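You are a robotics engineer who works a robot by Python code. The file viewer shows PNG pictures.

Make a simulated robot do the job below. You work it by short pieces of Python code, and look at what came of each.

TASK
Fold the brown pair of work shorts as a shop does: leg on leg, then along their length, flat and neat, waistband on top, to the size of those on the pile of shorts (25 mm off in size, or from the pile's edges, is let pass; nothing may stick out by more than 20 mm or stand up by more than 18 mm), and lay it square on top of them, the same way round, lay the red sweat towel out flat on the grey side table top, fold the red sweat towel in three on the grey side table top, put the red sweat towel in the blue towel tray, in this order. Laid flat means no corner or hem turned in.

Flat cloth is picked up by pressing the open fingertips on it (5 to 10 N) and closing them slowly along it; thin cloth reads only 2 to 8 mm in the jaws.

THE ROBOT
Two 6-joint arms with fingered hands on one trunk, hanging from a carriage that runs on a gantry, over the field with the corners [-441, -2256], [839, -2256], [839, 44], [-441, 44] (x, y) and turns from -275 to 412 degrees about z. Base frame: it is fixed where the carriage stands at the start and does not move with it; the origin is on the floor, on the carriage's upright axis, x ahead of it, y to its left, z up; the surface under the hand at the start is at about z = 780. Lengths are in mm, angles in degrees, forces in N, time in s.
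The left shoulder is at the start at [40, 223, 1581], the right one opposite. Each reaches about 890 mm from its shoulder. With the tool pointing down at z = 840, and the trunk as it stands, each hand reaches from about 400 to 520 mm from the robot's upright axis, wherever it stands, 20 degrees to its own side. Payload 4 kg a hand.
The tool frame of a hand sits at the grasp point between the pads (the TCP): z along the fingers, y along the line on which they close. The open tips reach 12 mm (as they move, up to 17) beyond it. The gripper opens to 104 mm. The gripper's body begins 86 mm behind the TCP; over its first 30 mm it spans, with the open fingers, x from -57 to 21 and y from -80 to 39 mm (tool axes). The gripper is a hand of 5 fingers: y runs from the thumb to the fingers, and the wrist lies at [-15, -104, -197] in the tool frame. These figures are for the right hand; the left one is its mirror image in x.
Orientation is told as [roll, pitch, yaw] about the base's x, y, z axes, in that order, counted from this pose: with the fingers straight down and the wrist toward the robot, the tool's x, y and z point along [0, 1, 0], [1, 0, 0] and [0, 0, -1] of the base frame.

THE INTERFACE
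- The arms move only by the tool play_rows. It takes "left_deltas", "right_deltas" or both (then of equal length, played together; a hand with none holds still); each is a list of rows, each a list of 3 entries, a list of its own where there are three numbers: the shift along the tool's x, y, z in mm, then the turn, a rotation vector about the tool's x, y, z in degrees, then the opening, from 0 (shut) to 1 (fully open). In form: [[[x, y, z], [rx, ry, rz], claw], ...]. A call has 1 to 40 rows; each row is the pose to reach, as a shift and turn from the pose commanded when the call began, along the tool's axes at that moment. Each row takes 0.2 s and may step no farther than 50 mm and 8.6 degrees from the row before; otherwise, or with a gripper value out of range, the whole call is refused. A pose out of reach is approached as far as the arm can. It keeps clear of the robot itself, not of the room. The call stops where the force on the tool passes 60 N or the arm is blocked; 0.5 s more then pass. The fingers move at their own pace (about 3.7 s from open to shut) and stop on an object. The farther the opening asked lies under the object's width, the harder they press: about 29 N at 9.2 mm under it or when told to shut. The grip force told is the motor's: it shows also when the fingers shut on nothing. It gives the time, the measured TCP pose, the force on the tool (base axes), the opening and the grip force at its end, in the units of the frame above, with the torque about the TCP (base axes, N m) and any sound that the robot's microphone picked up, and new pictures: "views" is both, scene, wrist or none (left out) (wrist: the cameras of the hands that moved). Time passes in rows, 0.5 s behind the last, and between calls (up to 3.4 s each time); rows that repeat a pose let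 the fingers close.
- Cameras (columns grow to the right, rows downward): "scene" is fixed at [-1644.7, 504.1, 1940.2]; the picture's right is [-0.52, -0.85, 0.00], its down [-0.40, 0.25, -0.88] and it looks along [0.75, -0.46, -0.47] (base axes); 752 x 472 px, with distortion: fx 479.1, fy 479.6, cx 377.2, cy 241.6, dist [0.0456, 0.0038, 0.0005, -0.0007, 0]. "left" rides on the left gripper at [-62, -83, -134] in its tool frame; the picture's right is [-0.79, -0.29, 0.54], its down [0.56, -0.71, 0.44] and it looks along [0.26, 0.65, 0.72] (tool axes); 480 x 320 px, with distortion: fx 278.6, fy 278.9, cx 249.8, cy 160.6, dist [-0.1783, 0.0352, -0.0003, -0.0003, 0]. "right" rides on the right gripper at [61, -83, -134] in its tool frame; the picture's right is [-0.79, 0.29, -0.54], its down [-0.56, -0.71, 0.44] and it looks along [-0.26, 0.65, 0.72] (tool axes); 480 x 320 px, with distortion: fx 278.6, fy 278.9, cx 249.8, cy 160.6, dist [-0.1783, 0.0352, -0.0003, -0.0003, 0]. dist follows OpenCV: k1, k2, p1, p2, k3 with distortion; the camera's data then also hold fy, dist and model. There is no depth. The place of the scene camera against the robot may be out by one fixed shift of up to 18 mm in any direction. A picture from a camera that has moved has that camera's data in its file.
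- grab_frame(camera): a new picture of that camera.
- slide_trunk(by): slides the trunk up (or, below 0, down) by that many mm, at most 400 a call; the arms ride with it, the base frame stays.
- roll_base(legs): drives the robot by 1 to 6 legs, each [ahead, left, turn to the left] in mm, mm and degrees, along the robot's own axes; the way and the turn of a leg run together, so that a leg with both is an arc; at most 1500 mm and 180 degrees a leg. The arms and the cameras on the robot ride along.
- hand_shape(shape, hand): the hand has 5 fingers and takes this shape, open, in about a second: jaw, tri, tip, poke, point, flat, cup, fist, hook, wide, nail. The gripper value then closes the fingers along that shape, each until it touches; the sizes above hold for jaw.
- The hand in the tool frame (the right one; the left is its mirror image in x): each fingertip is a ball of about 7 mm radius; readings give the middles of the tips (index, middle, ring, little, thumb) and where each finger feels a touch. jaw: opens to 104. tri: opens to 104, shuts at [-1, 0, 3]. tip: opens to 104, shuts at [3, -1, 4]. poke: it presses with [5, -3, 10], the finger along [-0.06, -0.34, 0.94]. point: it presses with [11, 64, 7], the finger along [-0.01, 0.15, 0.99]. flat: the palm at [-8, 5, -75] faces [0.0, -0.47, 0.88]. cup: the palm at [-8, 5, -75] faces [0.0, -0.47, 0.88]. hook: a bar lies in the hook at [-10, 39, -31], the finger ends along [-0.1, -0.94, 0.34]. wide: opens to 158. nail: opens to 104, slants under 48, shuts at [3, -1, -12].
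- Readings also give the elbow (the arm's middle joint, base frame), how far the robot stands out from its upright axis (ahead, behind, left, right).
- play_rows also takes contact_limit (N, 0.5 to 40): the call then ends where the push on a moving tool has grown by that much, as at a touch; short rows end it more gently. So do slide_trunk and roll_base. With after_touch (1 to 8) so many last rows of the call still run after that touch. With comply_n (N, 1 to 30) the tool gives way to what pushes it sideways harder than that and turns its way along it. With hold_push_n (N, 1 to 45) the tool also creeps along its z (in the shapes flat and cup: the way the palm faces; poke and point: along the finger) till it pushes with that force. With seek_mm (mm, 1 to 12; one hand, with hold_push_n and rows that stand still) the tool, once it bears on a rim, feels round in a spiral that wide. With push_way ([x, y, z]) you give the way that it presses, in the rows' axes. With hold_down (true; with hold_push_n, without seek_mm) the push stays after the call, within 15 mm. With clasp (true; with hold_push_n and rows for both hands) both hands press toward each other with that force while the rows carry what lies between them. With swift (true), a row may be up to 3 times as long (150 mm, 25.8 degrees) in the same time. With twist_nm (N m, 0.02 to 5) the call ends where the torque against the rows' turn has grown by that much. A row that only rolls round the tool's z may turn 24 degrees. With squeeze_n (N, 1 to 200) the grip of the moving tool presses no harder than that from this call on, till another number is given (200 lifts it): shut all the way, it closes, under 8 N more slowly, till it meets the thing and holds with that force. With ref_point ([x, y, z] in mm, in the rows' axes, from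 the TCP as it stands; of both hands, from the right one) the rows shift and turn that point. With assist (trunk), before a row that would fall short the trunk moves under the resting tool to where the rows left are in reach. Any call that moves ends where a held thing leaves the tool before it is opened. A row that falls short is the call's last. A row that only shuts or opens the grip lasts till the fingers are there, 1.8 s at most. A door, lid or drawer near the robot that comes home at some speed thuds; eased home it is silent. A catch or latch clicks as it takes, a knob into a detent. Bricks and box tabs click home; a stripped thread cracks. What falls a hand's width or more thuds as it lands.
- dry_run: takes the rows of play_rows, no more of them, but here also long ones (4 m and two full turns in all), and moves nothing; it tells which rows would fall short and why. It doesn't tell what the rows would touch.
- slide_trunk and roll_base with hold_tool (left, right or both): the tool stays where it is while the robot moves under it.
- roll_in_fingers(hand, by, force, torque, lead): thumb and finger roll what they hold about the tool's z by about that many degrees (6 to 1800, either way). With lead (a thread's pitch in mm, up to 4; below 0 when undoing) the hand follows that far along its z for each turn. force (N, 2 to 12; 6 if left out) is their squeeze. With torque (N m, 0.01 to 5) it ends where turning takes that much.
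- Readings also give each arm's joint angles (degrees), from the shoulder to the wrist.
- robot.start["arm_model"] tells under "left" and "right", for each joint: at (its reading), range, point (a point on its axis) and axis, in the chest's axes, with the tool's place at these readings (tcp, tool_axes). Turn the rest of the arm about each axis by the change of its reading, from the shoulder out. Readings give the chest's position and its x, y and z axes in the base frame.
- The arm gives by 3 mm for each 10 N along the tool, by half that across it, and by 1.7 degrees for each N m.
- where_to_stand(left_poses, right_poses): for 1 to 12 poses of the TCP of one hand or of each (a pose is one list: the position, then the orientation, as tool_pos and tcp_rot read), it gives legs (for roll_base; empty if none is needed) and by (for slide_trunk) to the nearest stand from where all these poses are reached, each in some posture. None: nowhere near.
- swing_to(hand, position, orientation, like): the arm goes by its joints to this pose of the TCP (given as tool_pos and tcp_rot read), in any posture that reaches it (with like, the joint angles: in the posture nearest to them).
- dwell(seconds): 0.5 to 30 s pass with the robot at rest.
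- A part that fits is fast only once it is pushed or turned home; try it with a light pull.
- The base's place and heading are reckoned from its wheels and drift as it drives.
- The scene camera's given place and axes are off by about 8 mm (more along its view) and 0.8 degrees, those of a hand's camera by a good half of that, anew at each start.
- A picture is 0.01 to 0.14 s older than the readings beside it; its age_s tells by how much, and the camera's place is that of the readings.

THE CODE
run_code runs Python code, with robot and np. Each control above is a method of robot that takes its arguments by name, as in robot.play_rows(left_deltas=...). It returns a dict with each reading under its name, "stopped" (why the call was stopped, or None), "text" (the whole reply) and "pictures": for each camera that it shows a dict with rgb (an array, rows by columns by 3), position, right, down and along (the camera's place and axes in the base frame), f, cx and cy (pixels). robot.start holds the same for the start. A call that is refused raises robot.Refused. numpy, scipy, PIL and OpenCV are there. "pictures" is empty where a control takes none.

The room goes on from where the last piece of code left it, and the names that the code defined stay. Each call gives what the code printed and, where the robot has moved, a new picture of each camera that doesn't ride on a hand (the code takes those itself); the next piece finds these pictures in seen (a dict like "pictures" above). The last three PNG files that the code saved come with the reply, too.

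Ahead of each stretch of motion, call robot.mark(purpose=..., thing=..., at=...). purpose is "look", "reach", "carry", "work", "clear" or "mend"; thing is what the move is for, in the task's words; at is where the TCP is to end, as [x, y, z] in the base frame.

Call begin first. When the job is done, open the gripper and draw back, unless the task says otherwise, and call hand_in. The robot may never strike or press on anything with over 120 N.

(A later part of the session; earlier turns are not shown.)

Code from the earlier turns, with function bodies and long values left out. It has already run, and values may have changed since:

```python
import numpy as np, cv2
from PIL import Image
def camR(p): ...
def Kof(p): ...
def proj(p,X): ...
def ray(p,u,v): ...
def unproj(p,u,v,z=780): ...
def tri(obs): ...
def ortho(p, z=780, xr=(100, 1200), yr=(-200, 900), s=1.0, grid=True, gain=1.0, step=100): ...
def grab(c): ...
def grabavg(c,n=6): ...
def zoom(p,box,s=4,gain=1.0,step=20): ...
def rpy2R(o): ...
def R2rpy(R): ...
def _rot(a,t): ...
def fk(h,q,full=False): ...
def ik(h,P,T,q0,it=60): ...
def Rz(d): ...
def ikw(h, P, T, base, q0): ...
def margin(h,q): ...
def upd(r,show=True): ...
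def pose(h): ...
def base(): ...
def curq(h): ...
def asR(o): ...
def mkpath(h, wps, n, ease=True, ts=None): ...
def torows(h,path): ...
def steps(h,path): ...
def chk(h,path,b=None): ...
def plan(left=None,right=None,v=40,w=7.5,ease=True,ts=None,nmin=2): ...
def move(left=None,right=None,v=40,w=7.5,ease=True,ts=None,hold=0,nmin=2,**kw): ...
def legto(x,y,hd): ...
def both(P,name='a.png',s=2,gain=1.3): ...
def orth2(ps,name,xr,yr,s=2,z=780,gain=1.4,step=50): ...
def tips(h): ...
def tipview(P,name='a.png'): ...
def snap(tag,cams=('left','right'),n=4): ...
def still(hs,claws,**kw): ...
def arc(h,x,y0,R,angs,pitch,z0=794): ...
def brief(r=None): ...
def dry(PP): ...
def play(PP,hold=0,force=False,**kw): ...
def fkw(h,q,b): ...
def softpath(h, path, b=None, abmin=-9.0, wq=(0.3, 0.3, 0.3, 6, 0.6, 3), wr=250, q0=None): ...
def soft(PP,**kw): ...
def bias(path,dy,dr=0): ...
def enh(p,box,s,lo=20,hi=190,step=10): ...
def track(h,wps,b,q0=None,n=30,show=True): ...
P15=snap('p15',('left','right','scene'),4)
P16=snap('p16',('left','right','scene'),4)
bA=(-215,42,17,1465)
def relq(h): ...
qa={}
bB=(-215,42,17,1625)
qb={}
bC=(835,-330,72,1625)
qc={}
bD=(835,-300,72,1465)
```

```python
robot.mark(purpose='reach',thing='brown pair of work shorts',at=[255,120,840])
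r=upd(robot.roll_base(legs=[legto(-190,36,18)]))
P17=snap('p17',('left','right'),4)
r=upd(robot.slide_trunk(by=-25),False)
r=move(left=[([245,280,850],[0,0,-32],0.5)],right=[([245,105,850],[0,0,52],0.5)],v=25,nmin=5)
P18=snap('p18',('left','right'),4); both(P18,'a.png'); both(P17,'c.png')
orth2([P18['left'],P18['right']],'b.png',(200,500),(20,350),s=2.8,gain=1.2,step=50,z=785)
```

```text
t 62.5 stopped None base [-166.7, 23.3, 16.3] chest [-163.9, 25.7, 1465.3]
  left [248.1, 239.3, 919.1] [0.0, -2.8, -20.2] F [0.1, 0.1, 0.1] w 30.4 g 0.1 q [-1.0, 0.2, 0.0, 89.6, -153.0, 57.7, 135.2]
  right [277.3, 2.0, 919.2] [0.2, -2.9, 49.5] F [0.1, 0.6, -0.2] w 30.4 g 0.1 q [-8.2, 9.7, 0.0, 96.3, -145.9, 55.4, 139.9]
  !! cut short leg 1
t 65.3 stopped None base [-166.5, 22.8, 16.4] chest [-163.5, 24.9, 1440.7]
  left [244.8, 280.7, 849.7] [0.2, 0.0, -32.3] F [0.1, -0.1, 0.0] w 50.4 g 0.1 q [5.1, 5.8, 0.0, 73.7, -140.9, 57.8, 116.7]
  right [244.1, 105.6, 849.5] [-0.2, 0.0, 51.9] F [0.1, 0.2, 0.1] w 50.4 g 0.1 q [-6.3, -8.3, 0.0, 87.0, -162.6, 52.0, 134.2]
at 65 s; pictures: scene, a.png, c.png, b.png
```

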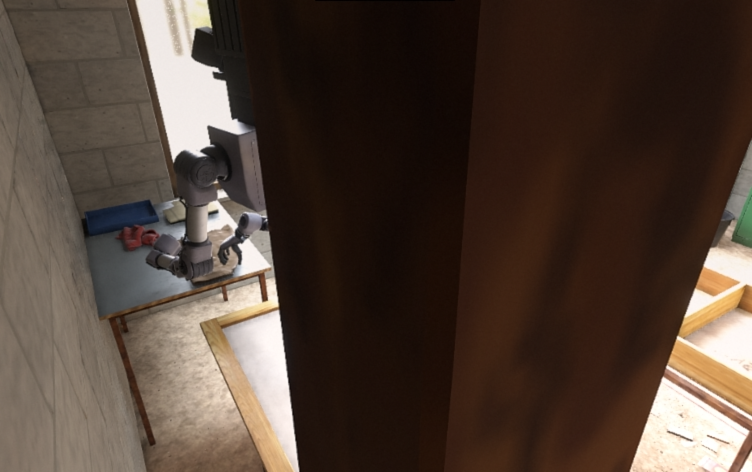

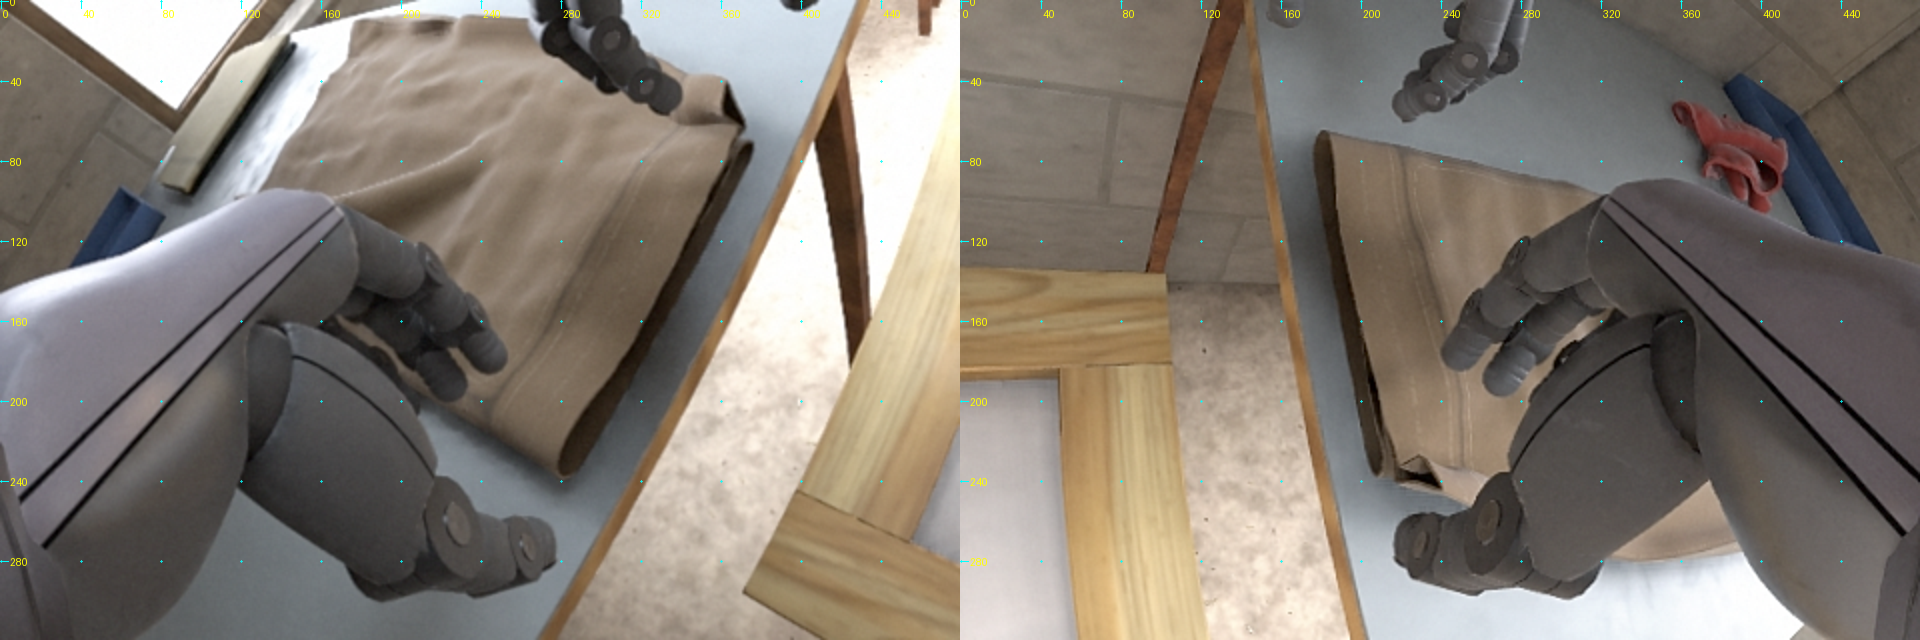

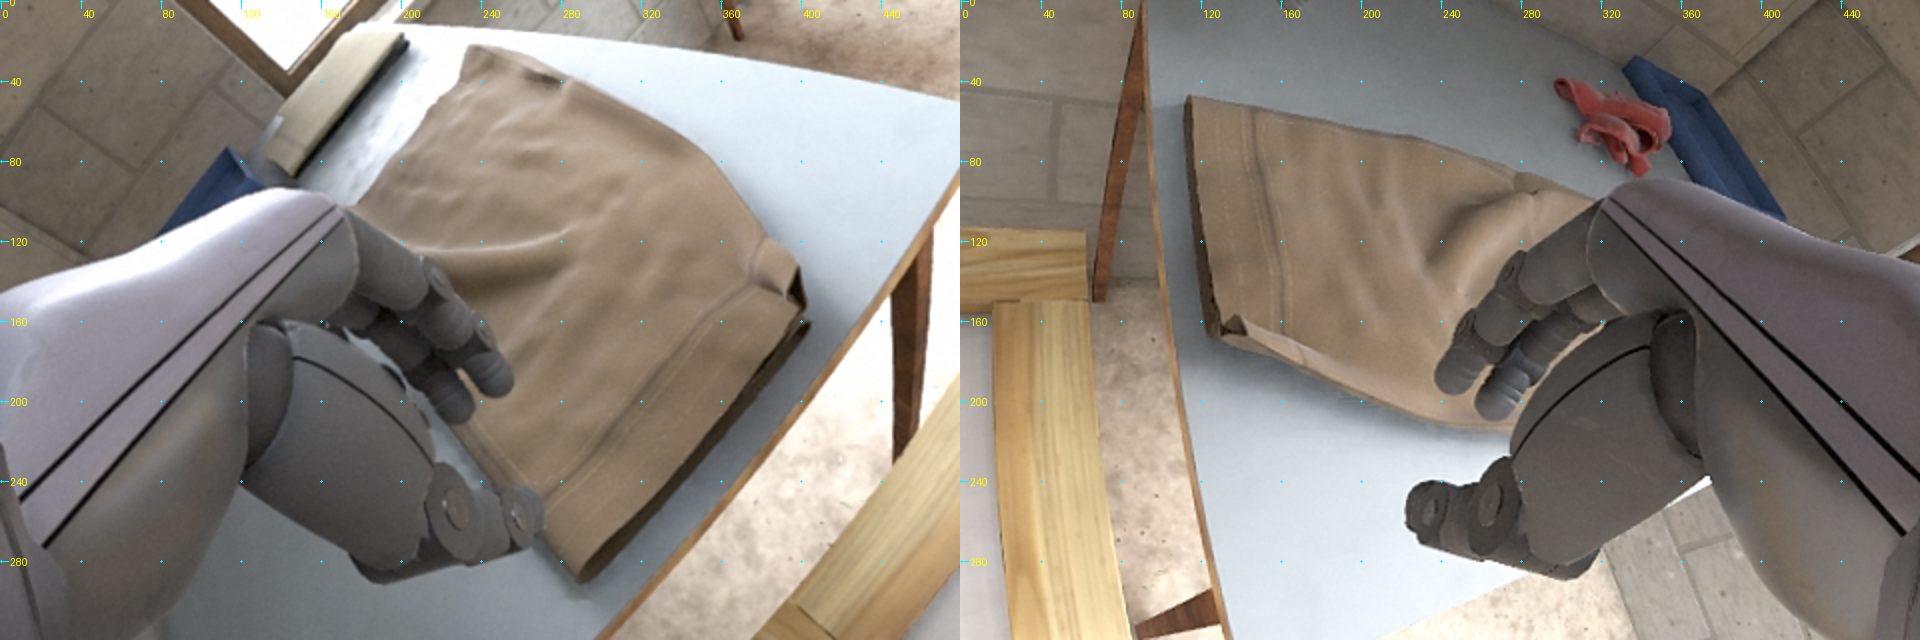

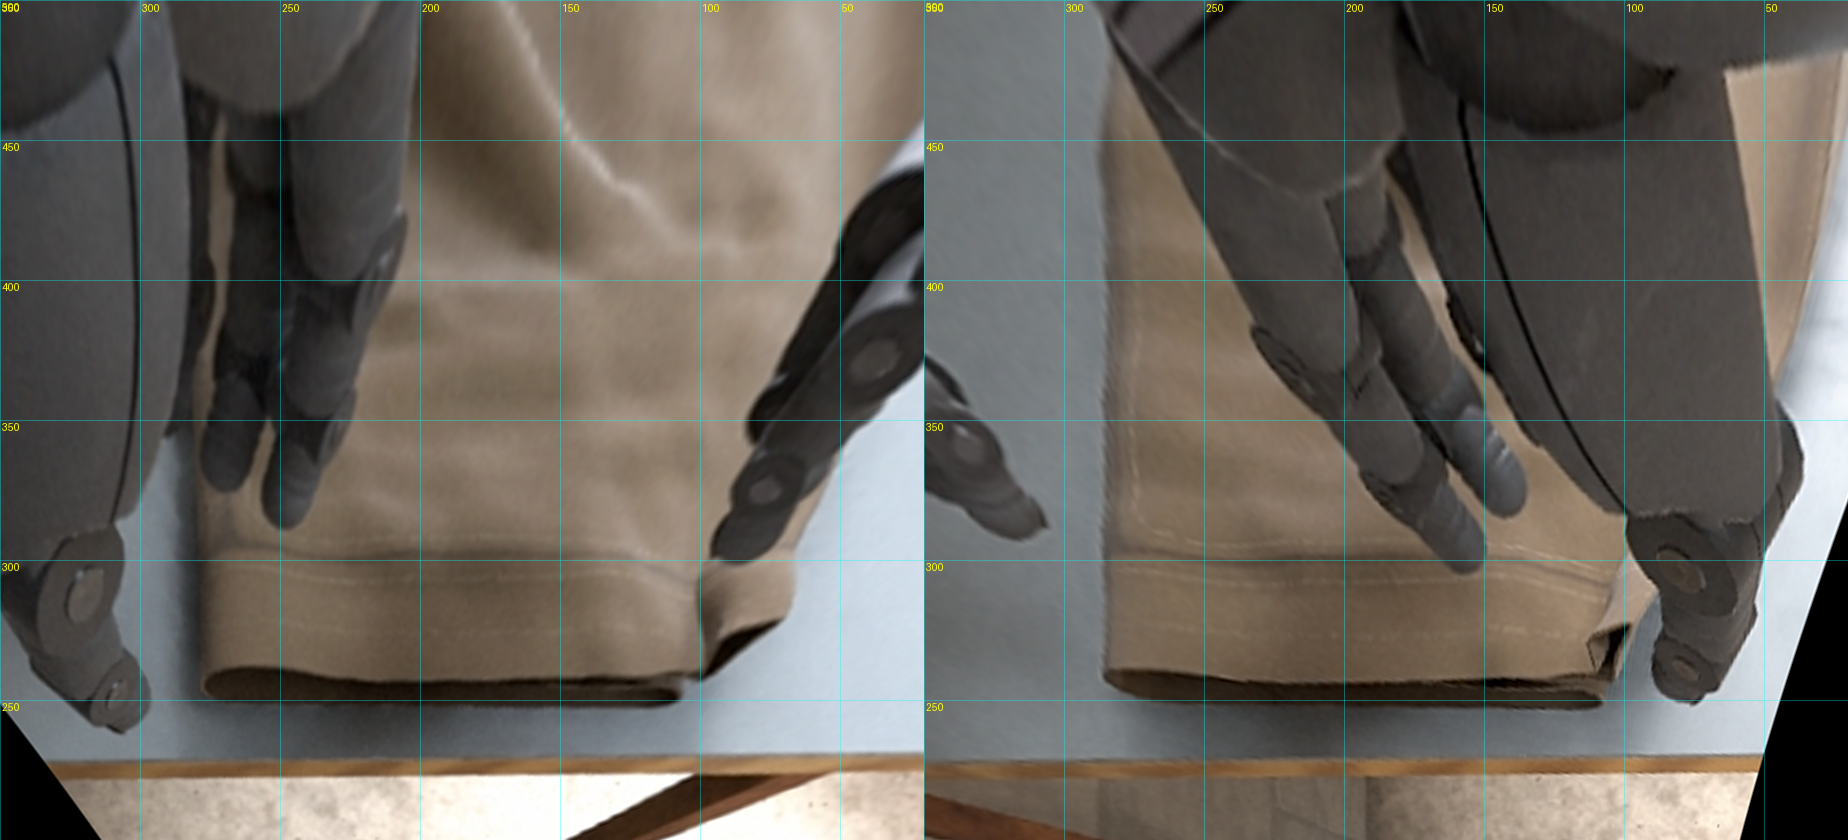

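```python
im=Image.new('RGB',(1800,1200))
im.paste(zoom(P18['left'],(335,25,395,105),10,1.8,10),(0,0))
im.paste(zoom(P18['right'],(190,195,250,255),10,1.8,10),(600,0))
im.paste(zoom(P17['left'],(360,110,420,190),10,1.8,10),(1200,0))
im.paste(zoom(P17['right'],(110,135,170,185),10,1.8,10),(600,620))
im.paste(zoom(P18['left'],(265,200,325,240),10,1.8,10),(0,800))
im.paste(zoom(P18['right'],(160,58,220,98),10,1.8,10),(1200,800))
im.save('a.png')
```

```text
at 65 s; pictures: a.png
```

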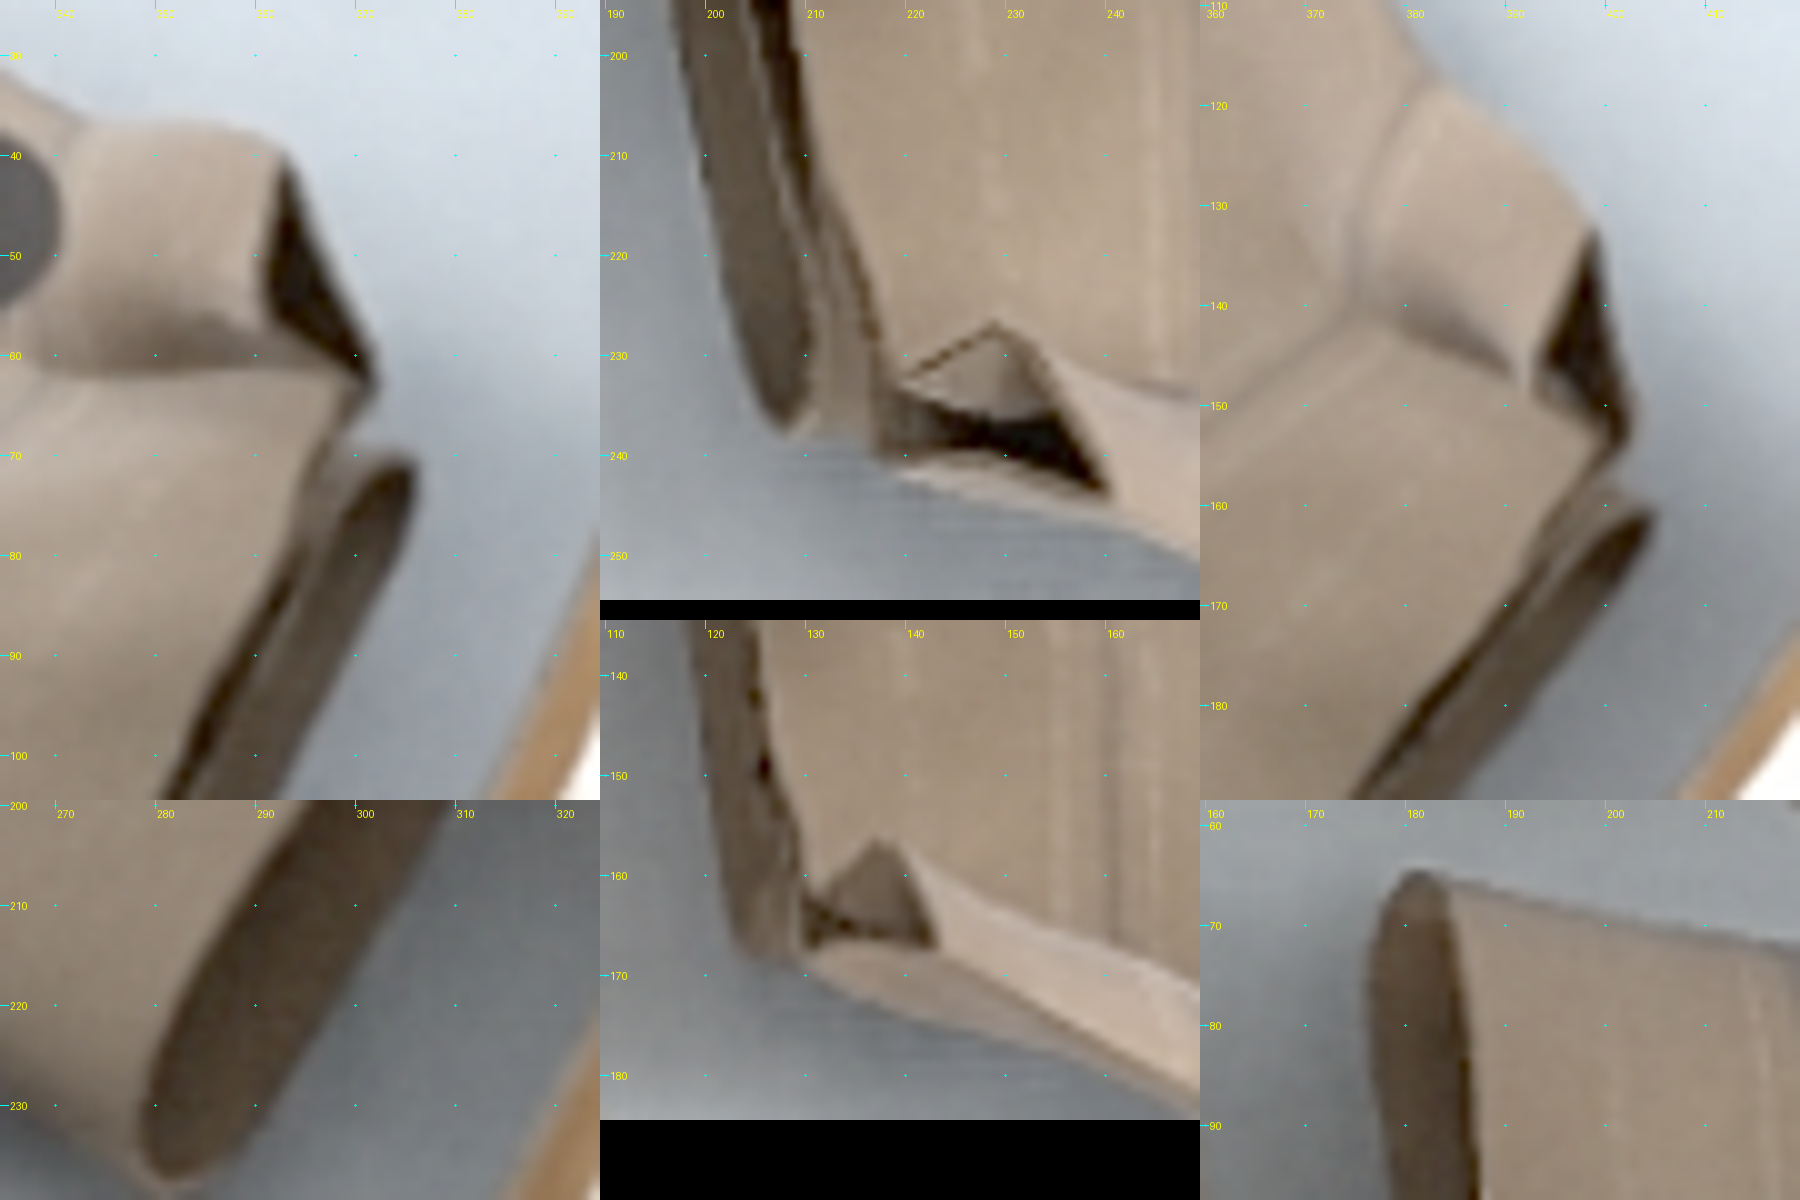

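```python
robot.mark(purpose='work',thing='brown pair of work shorts',at=[255,267,796])
r=move(left=[([305,270,835],[0,0,-32],0.15),([328,267,799],[0,0,-32],0.08)],v=16)
r=move(left=[([268,268,797],[0,0,-32],0.08)],v=8,ease=False,hold_push_n=2.5)
P19=snap('p19',('left','right','scene'),4); both(P19,'a.png')
orth2([P19['left'],P19['right']],'b.png',(150,500),(20,350),s=2.6,gain=1.2,step=50,z=785)
enh(P19['scene'],(140,200,270,310),8).save('c.png')
```

```text
t 67.6 stopped None base [-166.5, 22.8, 16.4] chest [-163.5, 24.9, 1440.7]
  left [327.3, 266.8, 798.8] [-0.4, 0.0, -31.8] F [0.0, 0.2, 0.5] w 7.6 g 3.0 q [23.9, 0.4, 0.0, 36.4, -137.2, 42.5, 104.0]
  right [244.5, 105.6, 849.7] [-0.2, 0.0, 51.9] F [-0.2, 0.4, -0.1] w 50.8 g 0.1 q [-6.2, -8.3, 0.0, 87.0, -162.6, 52.0, 134.2]
t 69.7 stopped None base [-166.5, 22.8, 16.4] chest [-163.2, 24.9, 1440.7]
  left [269.7, 267.8, 796.2] [0.4, -0.3, -31.7] F [2.4, -0.3, 3.6] w 4.4 g 0.7 q [11.2, 2.4, 0.0, 55.0, -138.5, 46.9, 107.9]
  right [245.1, 105.6, 849.9] [-0.2, 0.0, 51.9] F [0.0, 0.6, 0.0] w 50.8 g 0.0 q [-6.2, -8.3, 0.0, 87.0, -162.6, 52.1, 134.2]
at 70 s; pictures: scene, a.png, b.png, c.png
```

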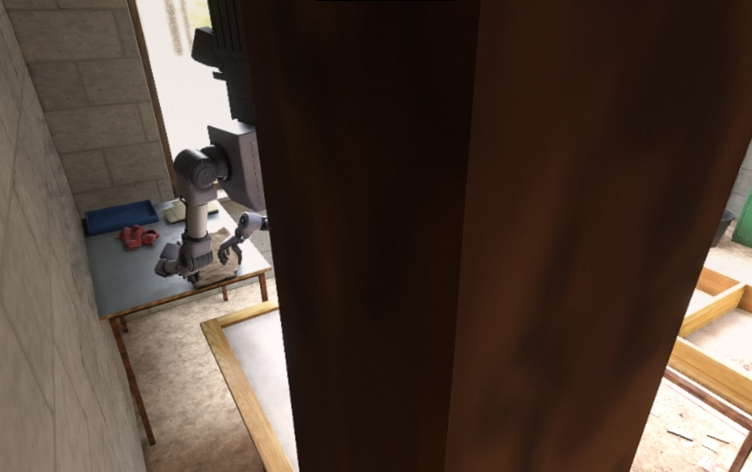

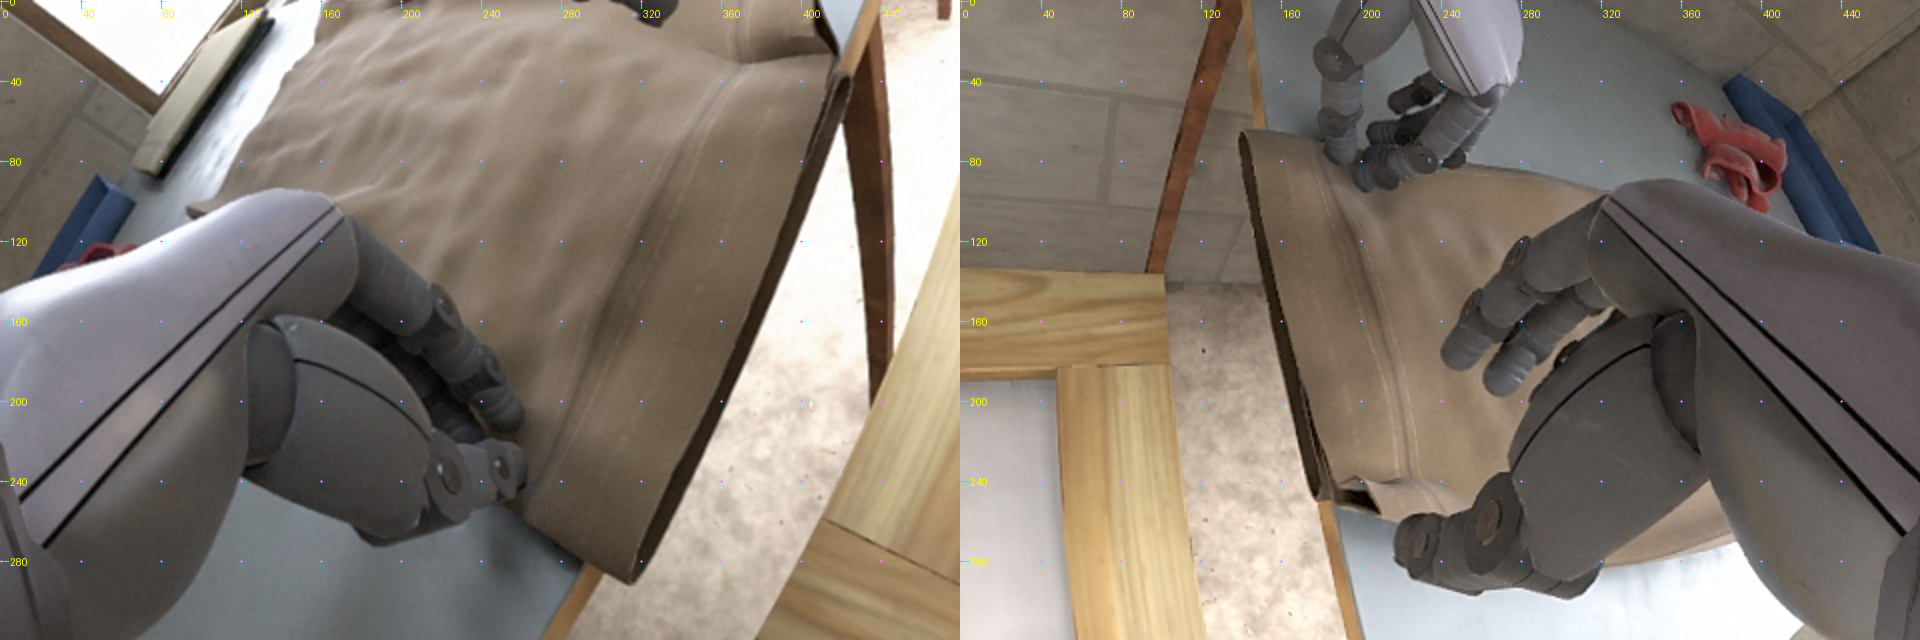

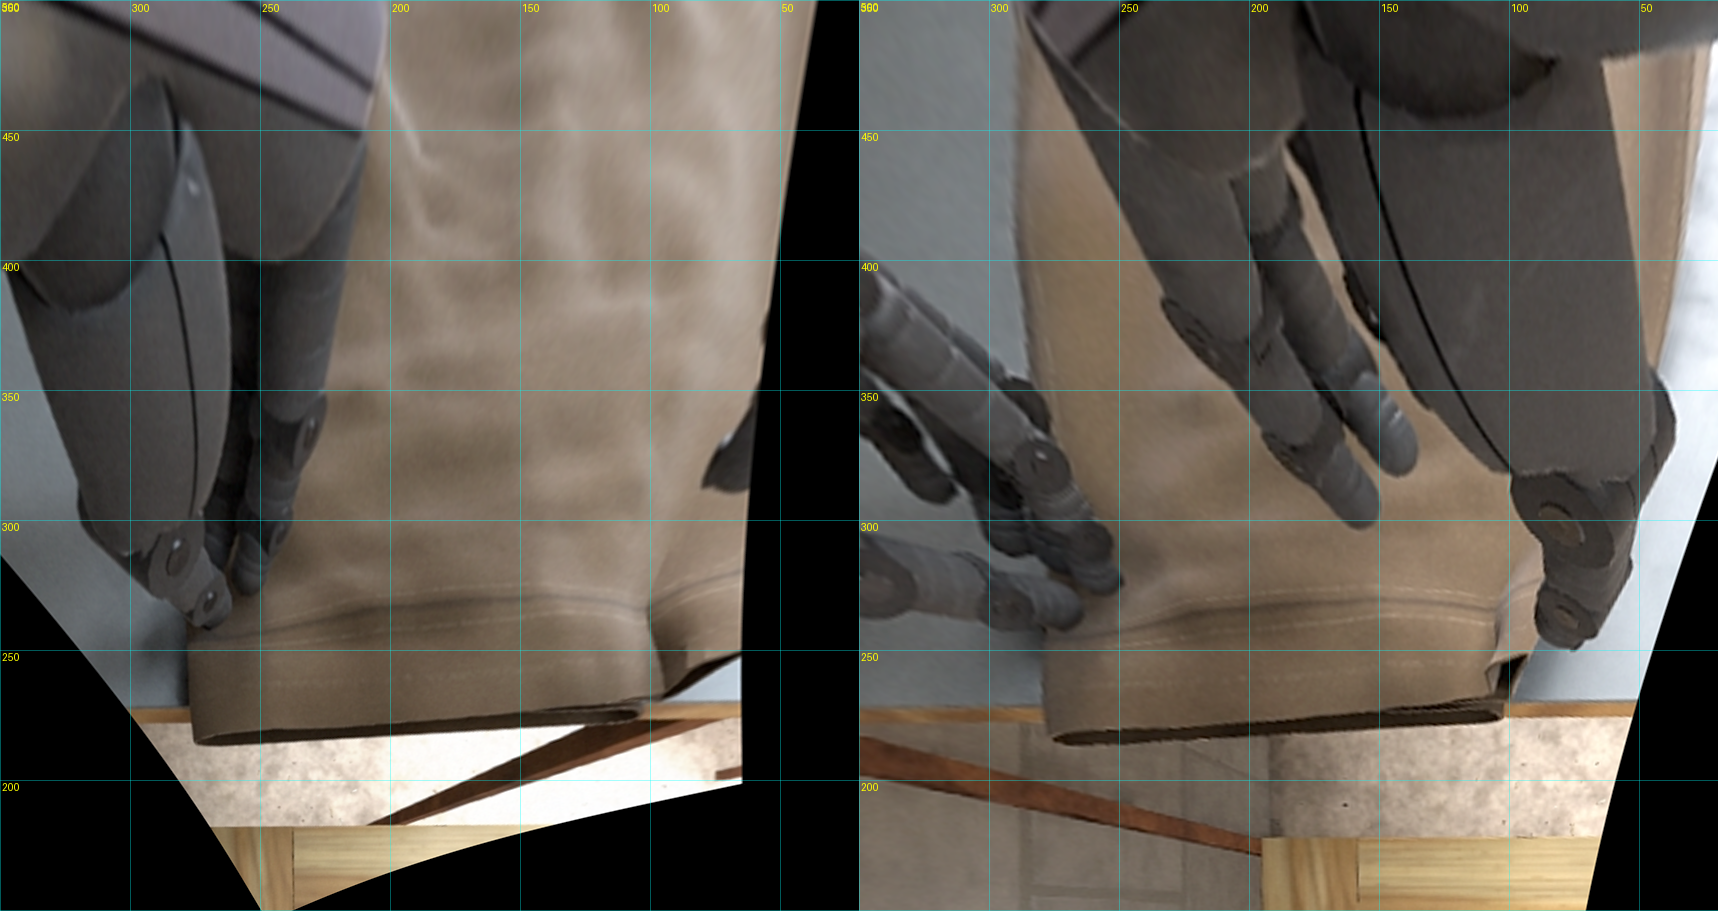

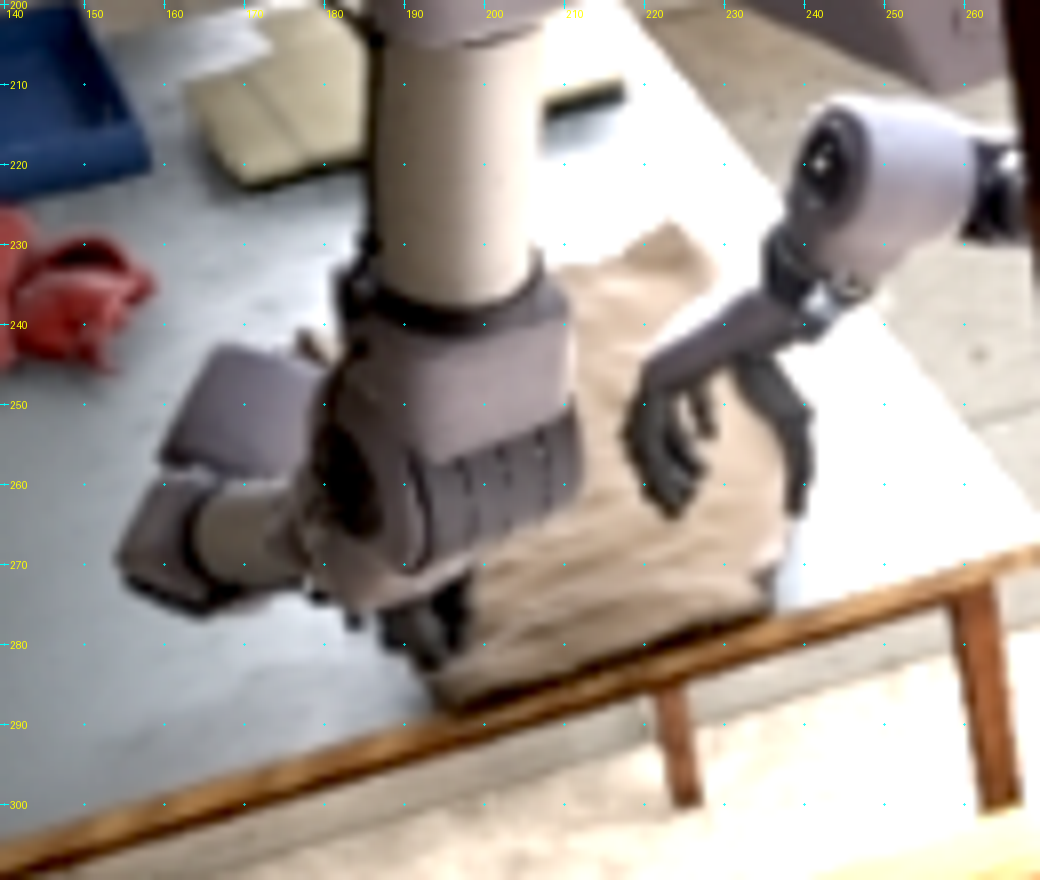

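```python
robot.mark(purpose='work',thing='brown pair of work shorts',at=[234,268,796])
r=move(left=[([234,268,796],[0,0,-32],0.08)],v=7,ease=False,hold_push_n=3)
P20=snap('p20',('left','right'),4); both(P20,'a.png')
orth2([P20['left'],P20['right']],'b.png',(150,500),(20,350),s=2.6,gain=1.2,step=50,z=783)
```

```text
t 71.5 stopped None base [-166.5, 22.8, 16.4] chest [-163.1, 24.9, 1440.8]
  left [233.7, 268.2, 796.1] [-0.1, 0.1, -32.2] F [1.1, -0.4, 3.6] w 4.8 g 0.6 q [5.2, 3.9, 0.0, 62.7, -138.0, 49.3, 109.0]
  right [245.3, 105.6, 850.0] [-0.2, 0.0, 51.9] F [0.0, 0.5, -0.2] w 50.8 g 0.2 q [-6.2, -8.3, 0.0, 87.0, -162.6, 52.1, 134.2]
at 72 s; pictures: scene, a.png, b.png
```

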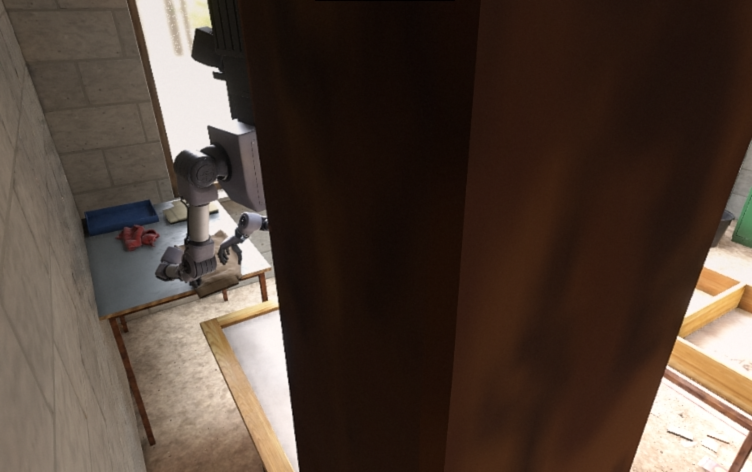

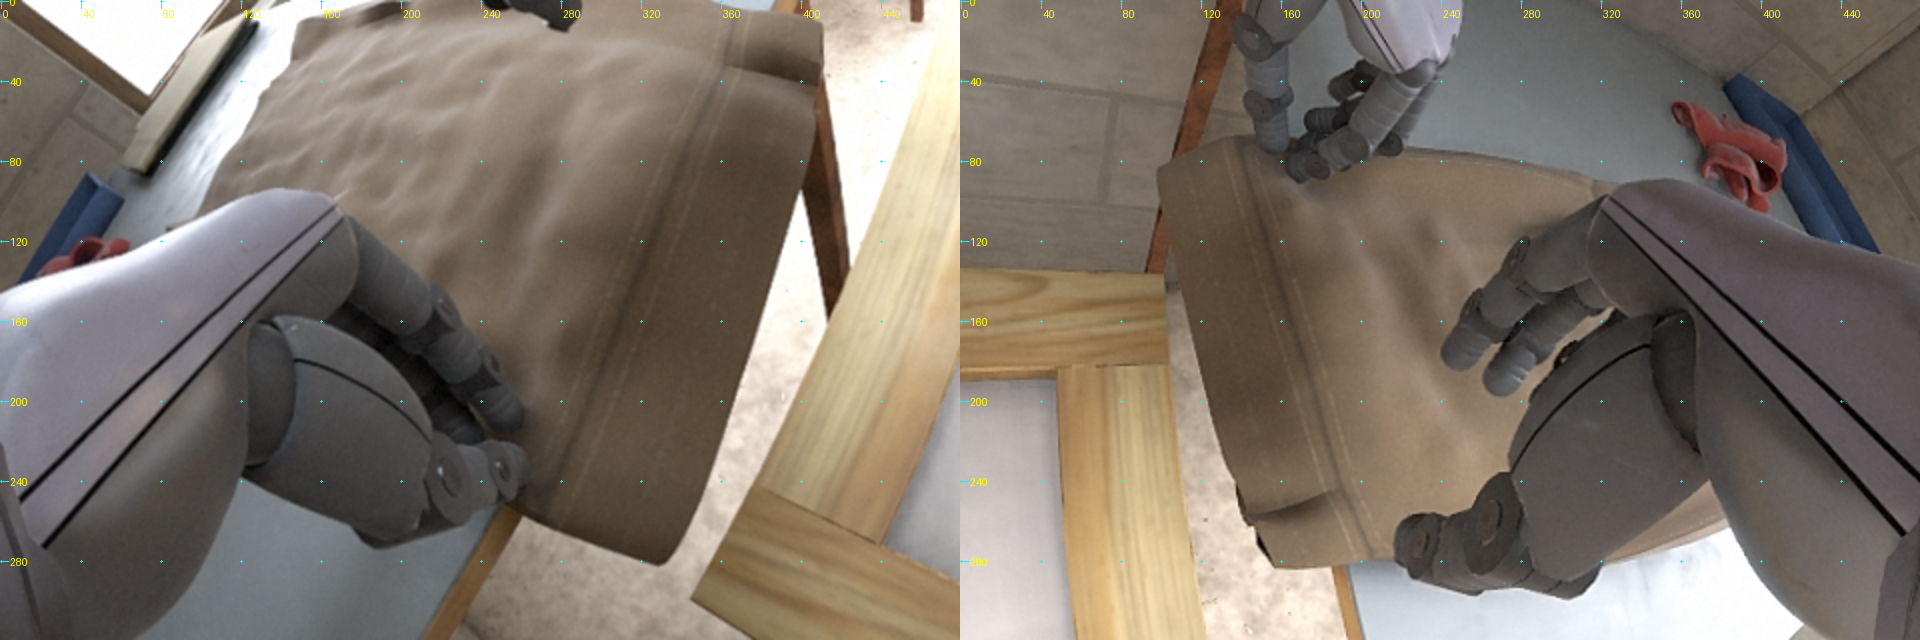

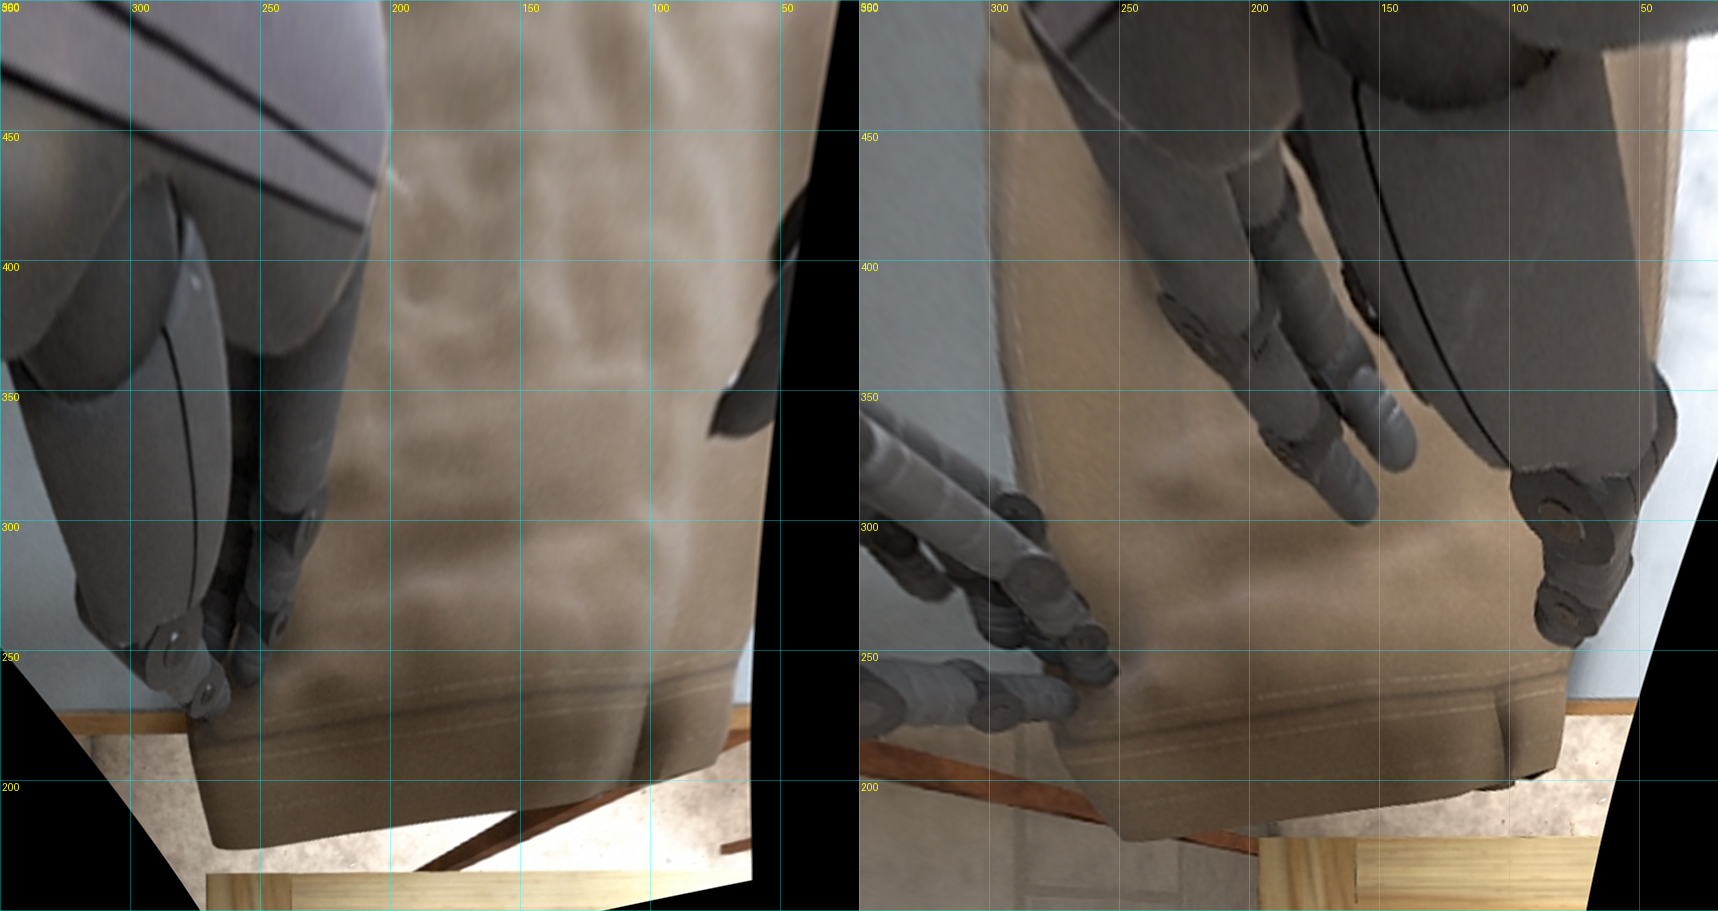

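```python
print('low table',tri([(P20['left'],346,298.5),(P20['right'],102.5,135.5),(P18['left'],371.5,295)]))
print('cf corner',tri([(P20['left'],331,280),(P20['right'],98.5,84)]))
print('outer corner',tri([(P20['left'],410,14),(P20['right'],156,282)]))
print('table edge',unproj(P20['left'],210,319),unproj(P20['right'],201,319),unproj(P20['right'],193,284))
def rotu(R,th,nrm):  # turn about the waistband line by th (cloth tips downward)
    return _rot(Rz(nrm)@np.array([0,1.,0]),np.radians(th))@R
GL=rpy2R([0,-70,-33]); GR=rpy2R([0,-70,47])
for bA in[(-163,25,16.4,1440),(-163,25,16.4,1340),(-250,10,16.4,1320),(-290,10,16.4,1290)]:
    print(bA)
    qa['left']=track('left',[([190,280,830],[0,-35,-33]),([175,275,795],GL),([202,255,788],GL)],bA)
    qa['right']=track('right',[([200,95,830],[0,-35,50]),([185,92,795],GR),([212,118,788],GR)],bA)
```

```text
low table (array([202.1, 288. , 628.1]), [array([-1.4, -0.7]), array([-1.3,  0.3]), array([-0.2, -0. ])])
cf corner (array([181.4, 268.4, 759.4]), [array([1.5, 0.5]), array([ 0.9, -0.2])])
outer corner (array([203.3,  83.5, 787. ]), [array([0.2, 0. ]), array([ 0.2, -0.1])])
table edge [228.2 330.6 780. ] [232.2  50.5 780. ] [232.2  76.3 780. ]
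(-163, 25, 16.4, 1440)
left [190. 280. 830.] [  0. -35. -33.] q [ -6.3   7.7  57.7 -73.   51.4  54.9] err 0.2 min|q5| 44 minab 4 dq 2
left [175. 275. 795.] [  0. -70. -33.] q [  6.3   4.   17.  -43.5  88.7  19.9] err 48.2 min|q5| 52 minab 4 dq 15
left [202. 255. 788.] [  0. -70. -33.] q [  7.7   1.8  17.  -44.   85.2  19. ] err 55.2 min|q5| 85 minab 2 dq 0
right [200.  95. 830.] [  0. -35.  50.] q [-19.3 -11.5  69.  -70.6  32.7  42.3] err 0.2 min|q5| 27 minab -12 dq 5
right [185.  92. 795.] [ -0. -70.  47.] q [  6.9  -9.6   2.7 -29.5  92.1  -4.3] err 33.3 min|q5| 34 minab -12 dq 15
right [212. 118. 788.] [ -0. -70.  47.] q [  9.6 -10.7   2.7 -28.5  88.5  -4.7] err 47.3 min|q5| 88 minab -11 dq 0
(-163, 25, 16.4, 1340)
left [190. 280. 830.] [  0. -35. -33.] q [-13.5  12.6  83.3 -83.6  48.   79. ] err 0.1 min|q5| 47 minab 4 dq 2
left [175. 275. 795.] [  0. -70. -33.] q [ -0.9   5.4  38.2 -44.2  84.8  30.6] err 0.2 min|q5| 48 minab 5 dq 3
left [202. 255. 788.] [  0. -70. -33.] q [  3.8   2.7  31.4 -45.8  84.8  27.8] err 0.0 min|q5| 85 minab 3 dq 0
right [200.  95. 830.] [  0. -35.  50.] q [-26.8 -11.2  93.3 -97.6  32.5  74.2] err 0.2 min|q5| 32 minab -11 dq 3
right [185.  92. 795.] [ -0. -70.  47.] q [-16.2 -12.4  54.1 -38.5  69.9  12.7] err 0.0 min|q5| 33 minab -14 dq 4
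right [212. 118. 788.] [ -0. -70.  47.] q [ -9.9 -13.6  46.8 -37.7  69.7  10.4] err 0.0 min|q5| 70 minab -14 dq 0
(-250, 10, 16.4, 1320)
left [190. 280. 830.] [  0. -35. -33.] q [  0.6  10.5  73.9 -90.1  50.1  85. ] err 0.1 min|q5| 49 minab 4 dq 2
left [175. 275. 795.] [  0. -70. -33.] q [ 12.9   4.2  25.9 -45.9  83.5  31.4] err 0.2 min|q5| 50 minab 4 dq 4
left [202. 255. 788.] [  0. -70. -33.] q [ 22.5   1.7   8.3 -46.5  87.3  24.1] err 0.1 min|q5| 84 minab 2 dq 1
right [200.  95. 830.] [  0. -35.  50.] q [ -13.1   -6.5   88.3 -107.    32.1   90.7] err 0.2 min|q5| 32 minab -8 dq 2
right [185.  92. 795.] [ -0. -70.  47.] q [ -6.4 -11.1  51.9 -38.   63.6  16.9] err 0.0 min|q5| 31 minab -11 dq 4
right [212. 118. 788.] [ -0. -70.  47.] q [  0.9 -12.2  42.2 -36.3  64.6  13.6] err 0.0 min|q5| 64 minab -12 dq 0
(-290, 10, 16.4, 1290)
left [190. 280. 830.] [  0. -35. -33.] q [  6.6   9.5  72.9 -95.3  51.1  91.3] err 0.1 min|q5| 49 minab 4 dq 1
left [175. 275. 795.] [  0. -70. -33.] q [ 14.7   3.3  31.1 -47.2  78.1  36.1] err 0.2 min|q5| 51 minab 3 dq 3
left [202. 255. 788.] [  0. -70. -33.] q [ 22.1   0.8  18.2 -47.4  80.2  30.4] err 0.0 min|q5| 78 minab 1 dq 1
right [200.  95. 830.] [  0. -35.  50.] q [  -7.2   -3.3   89.4 -114.    34.2  103. ] err 0.1 min|q5| 34 minab -8 dq 2
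right [185.  92. 795.] [ -0. -70.  47.] q [ -4.2 -10.2  56.9 -39.6  58.2  22.2] err 0.0 min|q5| 32 minab -10 dq 4
right [212. 118. 788.] [ -0. -70.  47.] q [  2.8 -11.4  47.4 -37.9  59.1  18.8] err 0.0 min|q5| 58 minab -11 dq 0
at 72 s; pictures: none, as the robot has not moved
```

```python
GL=rpy2R([0,-70,-33]); GR=rpy2R([0,-70,50])
bT=(-200,32,23,1305)
def rel(P,T,bfrom,bto):
    # the pose which, held at base bto, comes to (P,T) when the base goes to bfrom
    Rr_=Rz(bto[2]-bfrom[2]); d=np.array(P,float)-[bfrom[0],bfrom[1],bfrom[3]]
    return Rr_@d+[bto[0],bto[1],bto[3]],Rr_@asR(T)
b=base()
pl,tl=rel([160,283,783],GL,bT,b); pr,tr=rel([172,75,783],GR,bT,b); print(pl,R2rpy(tl),pr,R2rpy(tr))
ql=track('left',[([225,268,840],[0,-10,-34]),(pl,tl)],b); qr=track('right',[([225,80,880],[0,-25,50]),(pr,tr)],b)
track('left',[([208,251,783],GL),([203,255,786],GL)],bT,ql);track('right',[([217,122,784],GR)],bT,qr);
PP=plan(left=[([228,268,830],[0,-8,-33],0.1),(pl,tl,0.7)],right=[([232,85,870],[0,-18,51],0.5),(pr,tr,0.7)],v=30,w=7)
print(len(PP['left']),dry(PP))
```

```text
[223.4 232.9 918.8] [  0.  -70.  -39.6] [211.4  24.9 918.8] [  0.  -70.   43.4]
left [225. 268. 840.] [  0. -10. -34.] q [  -0.8    6.9   71.9 -123.6   50.3  101.8] err 0.0 min|q5| 49 minab 4 dq 0
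left [223.4 232.9 918.8] [  0.  -70.  -39.6] q [  4.    2.1  38.9 -52.2  82.7  35.8] err 0.0 min|q5| 48 minab 2 dq 3
right [225.  80. 880.] [  0. -25.  50.] q [ -19.8   -5.5   86.7 -112.    30.3   91.7] err 0.2 min|q5| 30 minab -8 dq 2
right [211.4  24.9 918.8] [  0.  -70.   43.4] q [-20.2  -6.7  65.  -33.2  65.4  17.6] err 0.2 min|q5| 29 minab -8 dq 5
left [208. 251. 783.] [  0. -70. -33.] q [ 10.1  -2.5  31.3 -54.2  80.6  32.3] err 0.0 min|q5| 81 minab -2 dq 0
left [203. 255. 786.] [  0. -70. -33.] q [  8.8  -2.   33.9 -54.2  80.2  33.6] err 0.0 min|q5| 80 minab -2 dq 0
right [217. 122. 784.] [  0. -70.  50.] q [-11.7  -9.2  58.7 -34.5  62.4  17. ] err 0.0 min|q5| 62 minab -9 dq 0
14 []
at 72 s; pictures: scene
```

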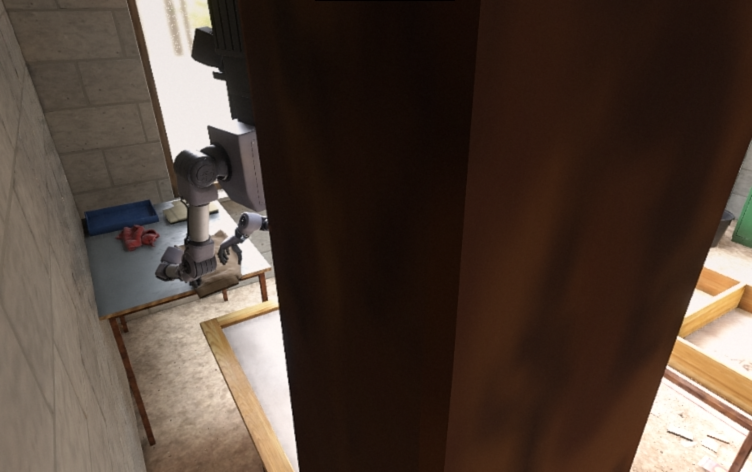

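```python
robot.mark(purpose='reach',thing='brown pair of work shorts',at=[172,75,783])
r=play(PP)
r=upd(robot.roll_base(legs=[legto(-203,30,23)]))
print('hands',pose('left')[0],pose('right')[0])
if pose('left')[0][0]<170 and pose('right')[0][0]<182:
    r=upd(robot.slide_trunk(by=-136,contact_limit=None) if False else robot.slide_trunk(by=-136))
P21=snap('p21',('left','right','scene'),4); both(P21,'a.png')
enh(P21['scene'],(130,200,290,340),7).save('c.png')
```

```text
t 75.1 stopped None base [-166.5, 22.8, 16.4] chest [-163.5, 25.0, 1440.7]
  left [222.7, 233.4, 918.2] [-0.8, -69.9, -38.9] F [0.5, 0.6, 0.4] w 63.2 g 0.1 q [4.1, 2.1, 0.0, 38.8, -52.2, 82.6, 36.0]
  right [210.7, 23.7, 918.5] [0.2, -70.1, 43.1] F [0.7, -0.5, -0.2] w 72.4 g 0.0 q [-20.2, -6.7, 0.0, 64.9, -32.9, 65.6, 17.5]
t 76.5 stopped None base [-201.5, 31.9, 23.2] chest [-202.8, 30.6, 1440.7]
  left [157.6, 280.8, 917.8] [-0.9, -69.8, -32.3] F [0.6, 0.7, 0.3] w 74.4 g 0.1 q [4.1, 2.0, 0.0, 38.7, -52.3, 82.6, 36.1]
  right [169.5, 71.8, 918.6] [0.3, -70.0, 49.6] F [0.9, -0.3, -0.1] w 72.4 g 0.1 q [-20.2, -6.7, 0.0, 64.9, -33.0, 65.5, 17.6]
hands [157.6 280.8 917.8] [169.5  71.8 918.6]
t 78.8 stopped None base [-201.6, 31.9, 23.2] chest [-203.0, 30.7, 1304.4]
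  left [157.7, 281.0, 782.1] [-0.9, -69.8, -32.3] F [0.9, 0.7, 0.5] w 74.4 g 0.0 q [4.0, 2.1, 0.0, 39.0, -52.3, 82.4, 36.2]
  right [169.2, 71.5, 782.7] [0.3, -70.0, 49.5] F [1.2, -0.2, -0.4] w 72.4 g 0.0 q [-20.3, -6.6, 0.0, 65.1, -32.9, 65.4, 17.7]
at 79 s; pictures: scene, a.png, c.png
```

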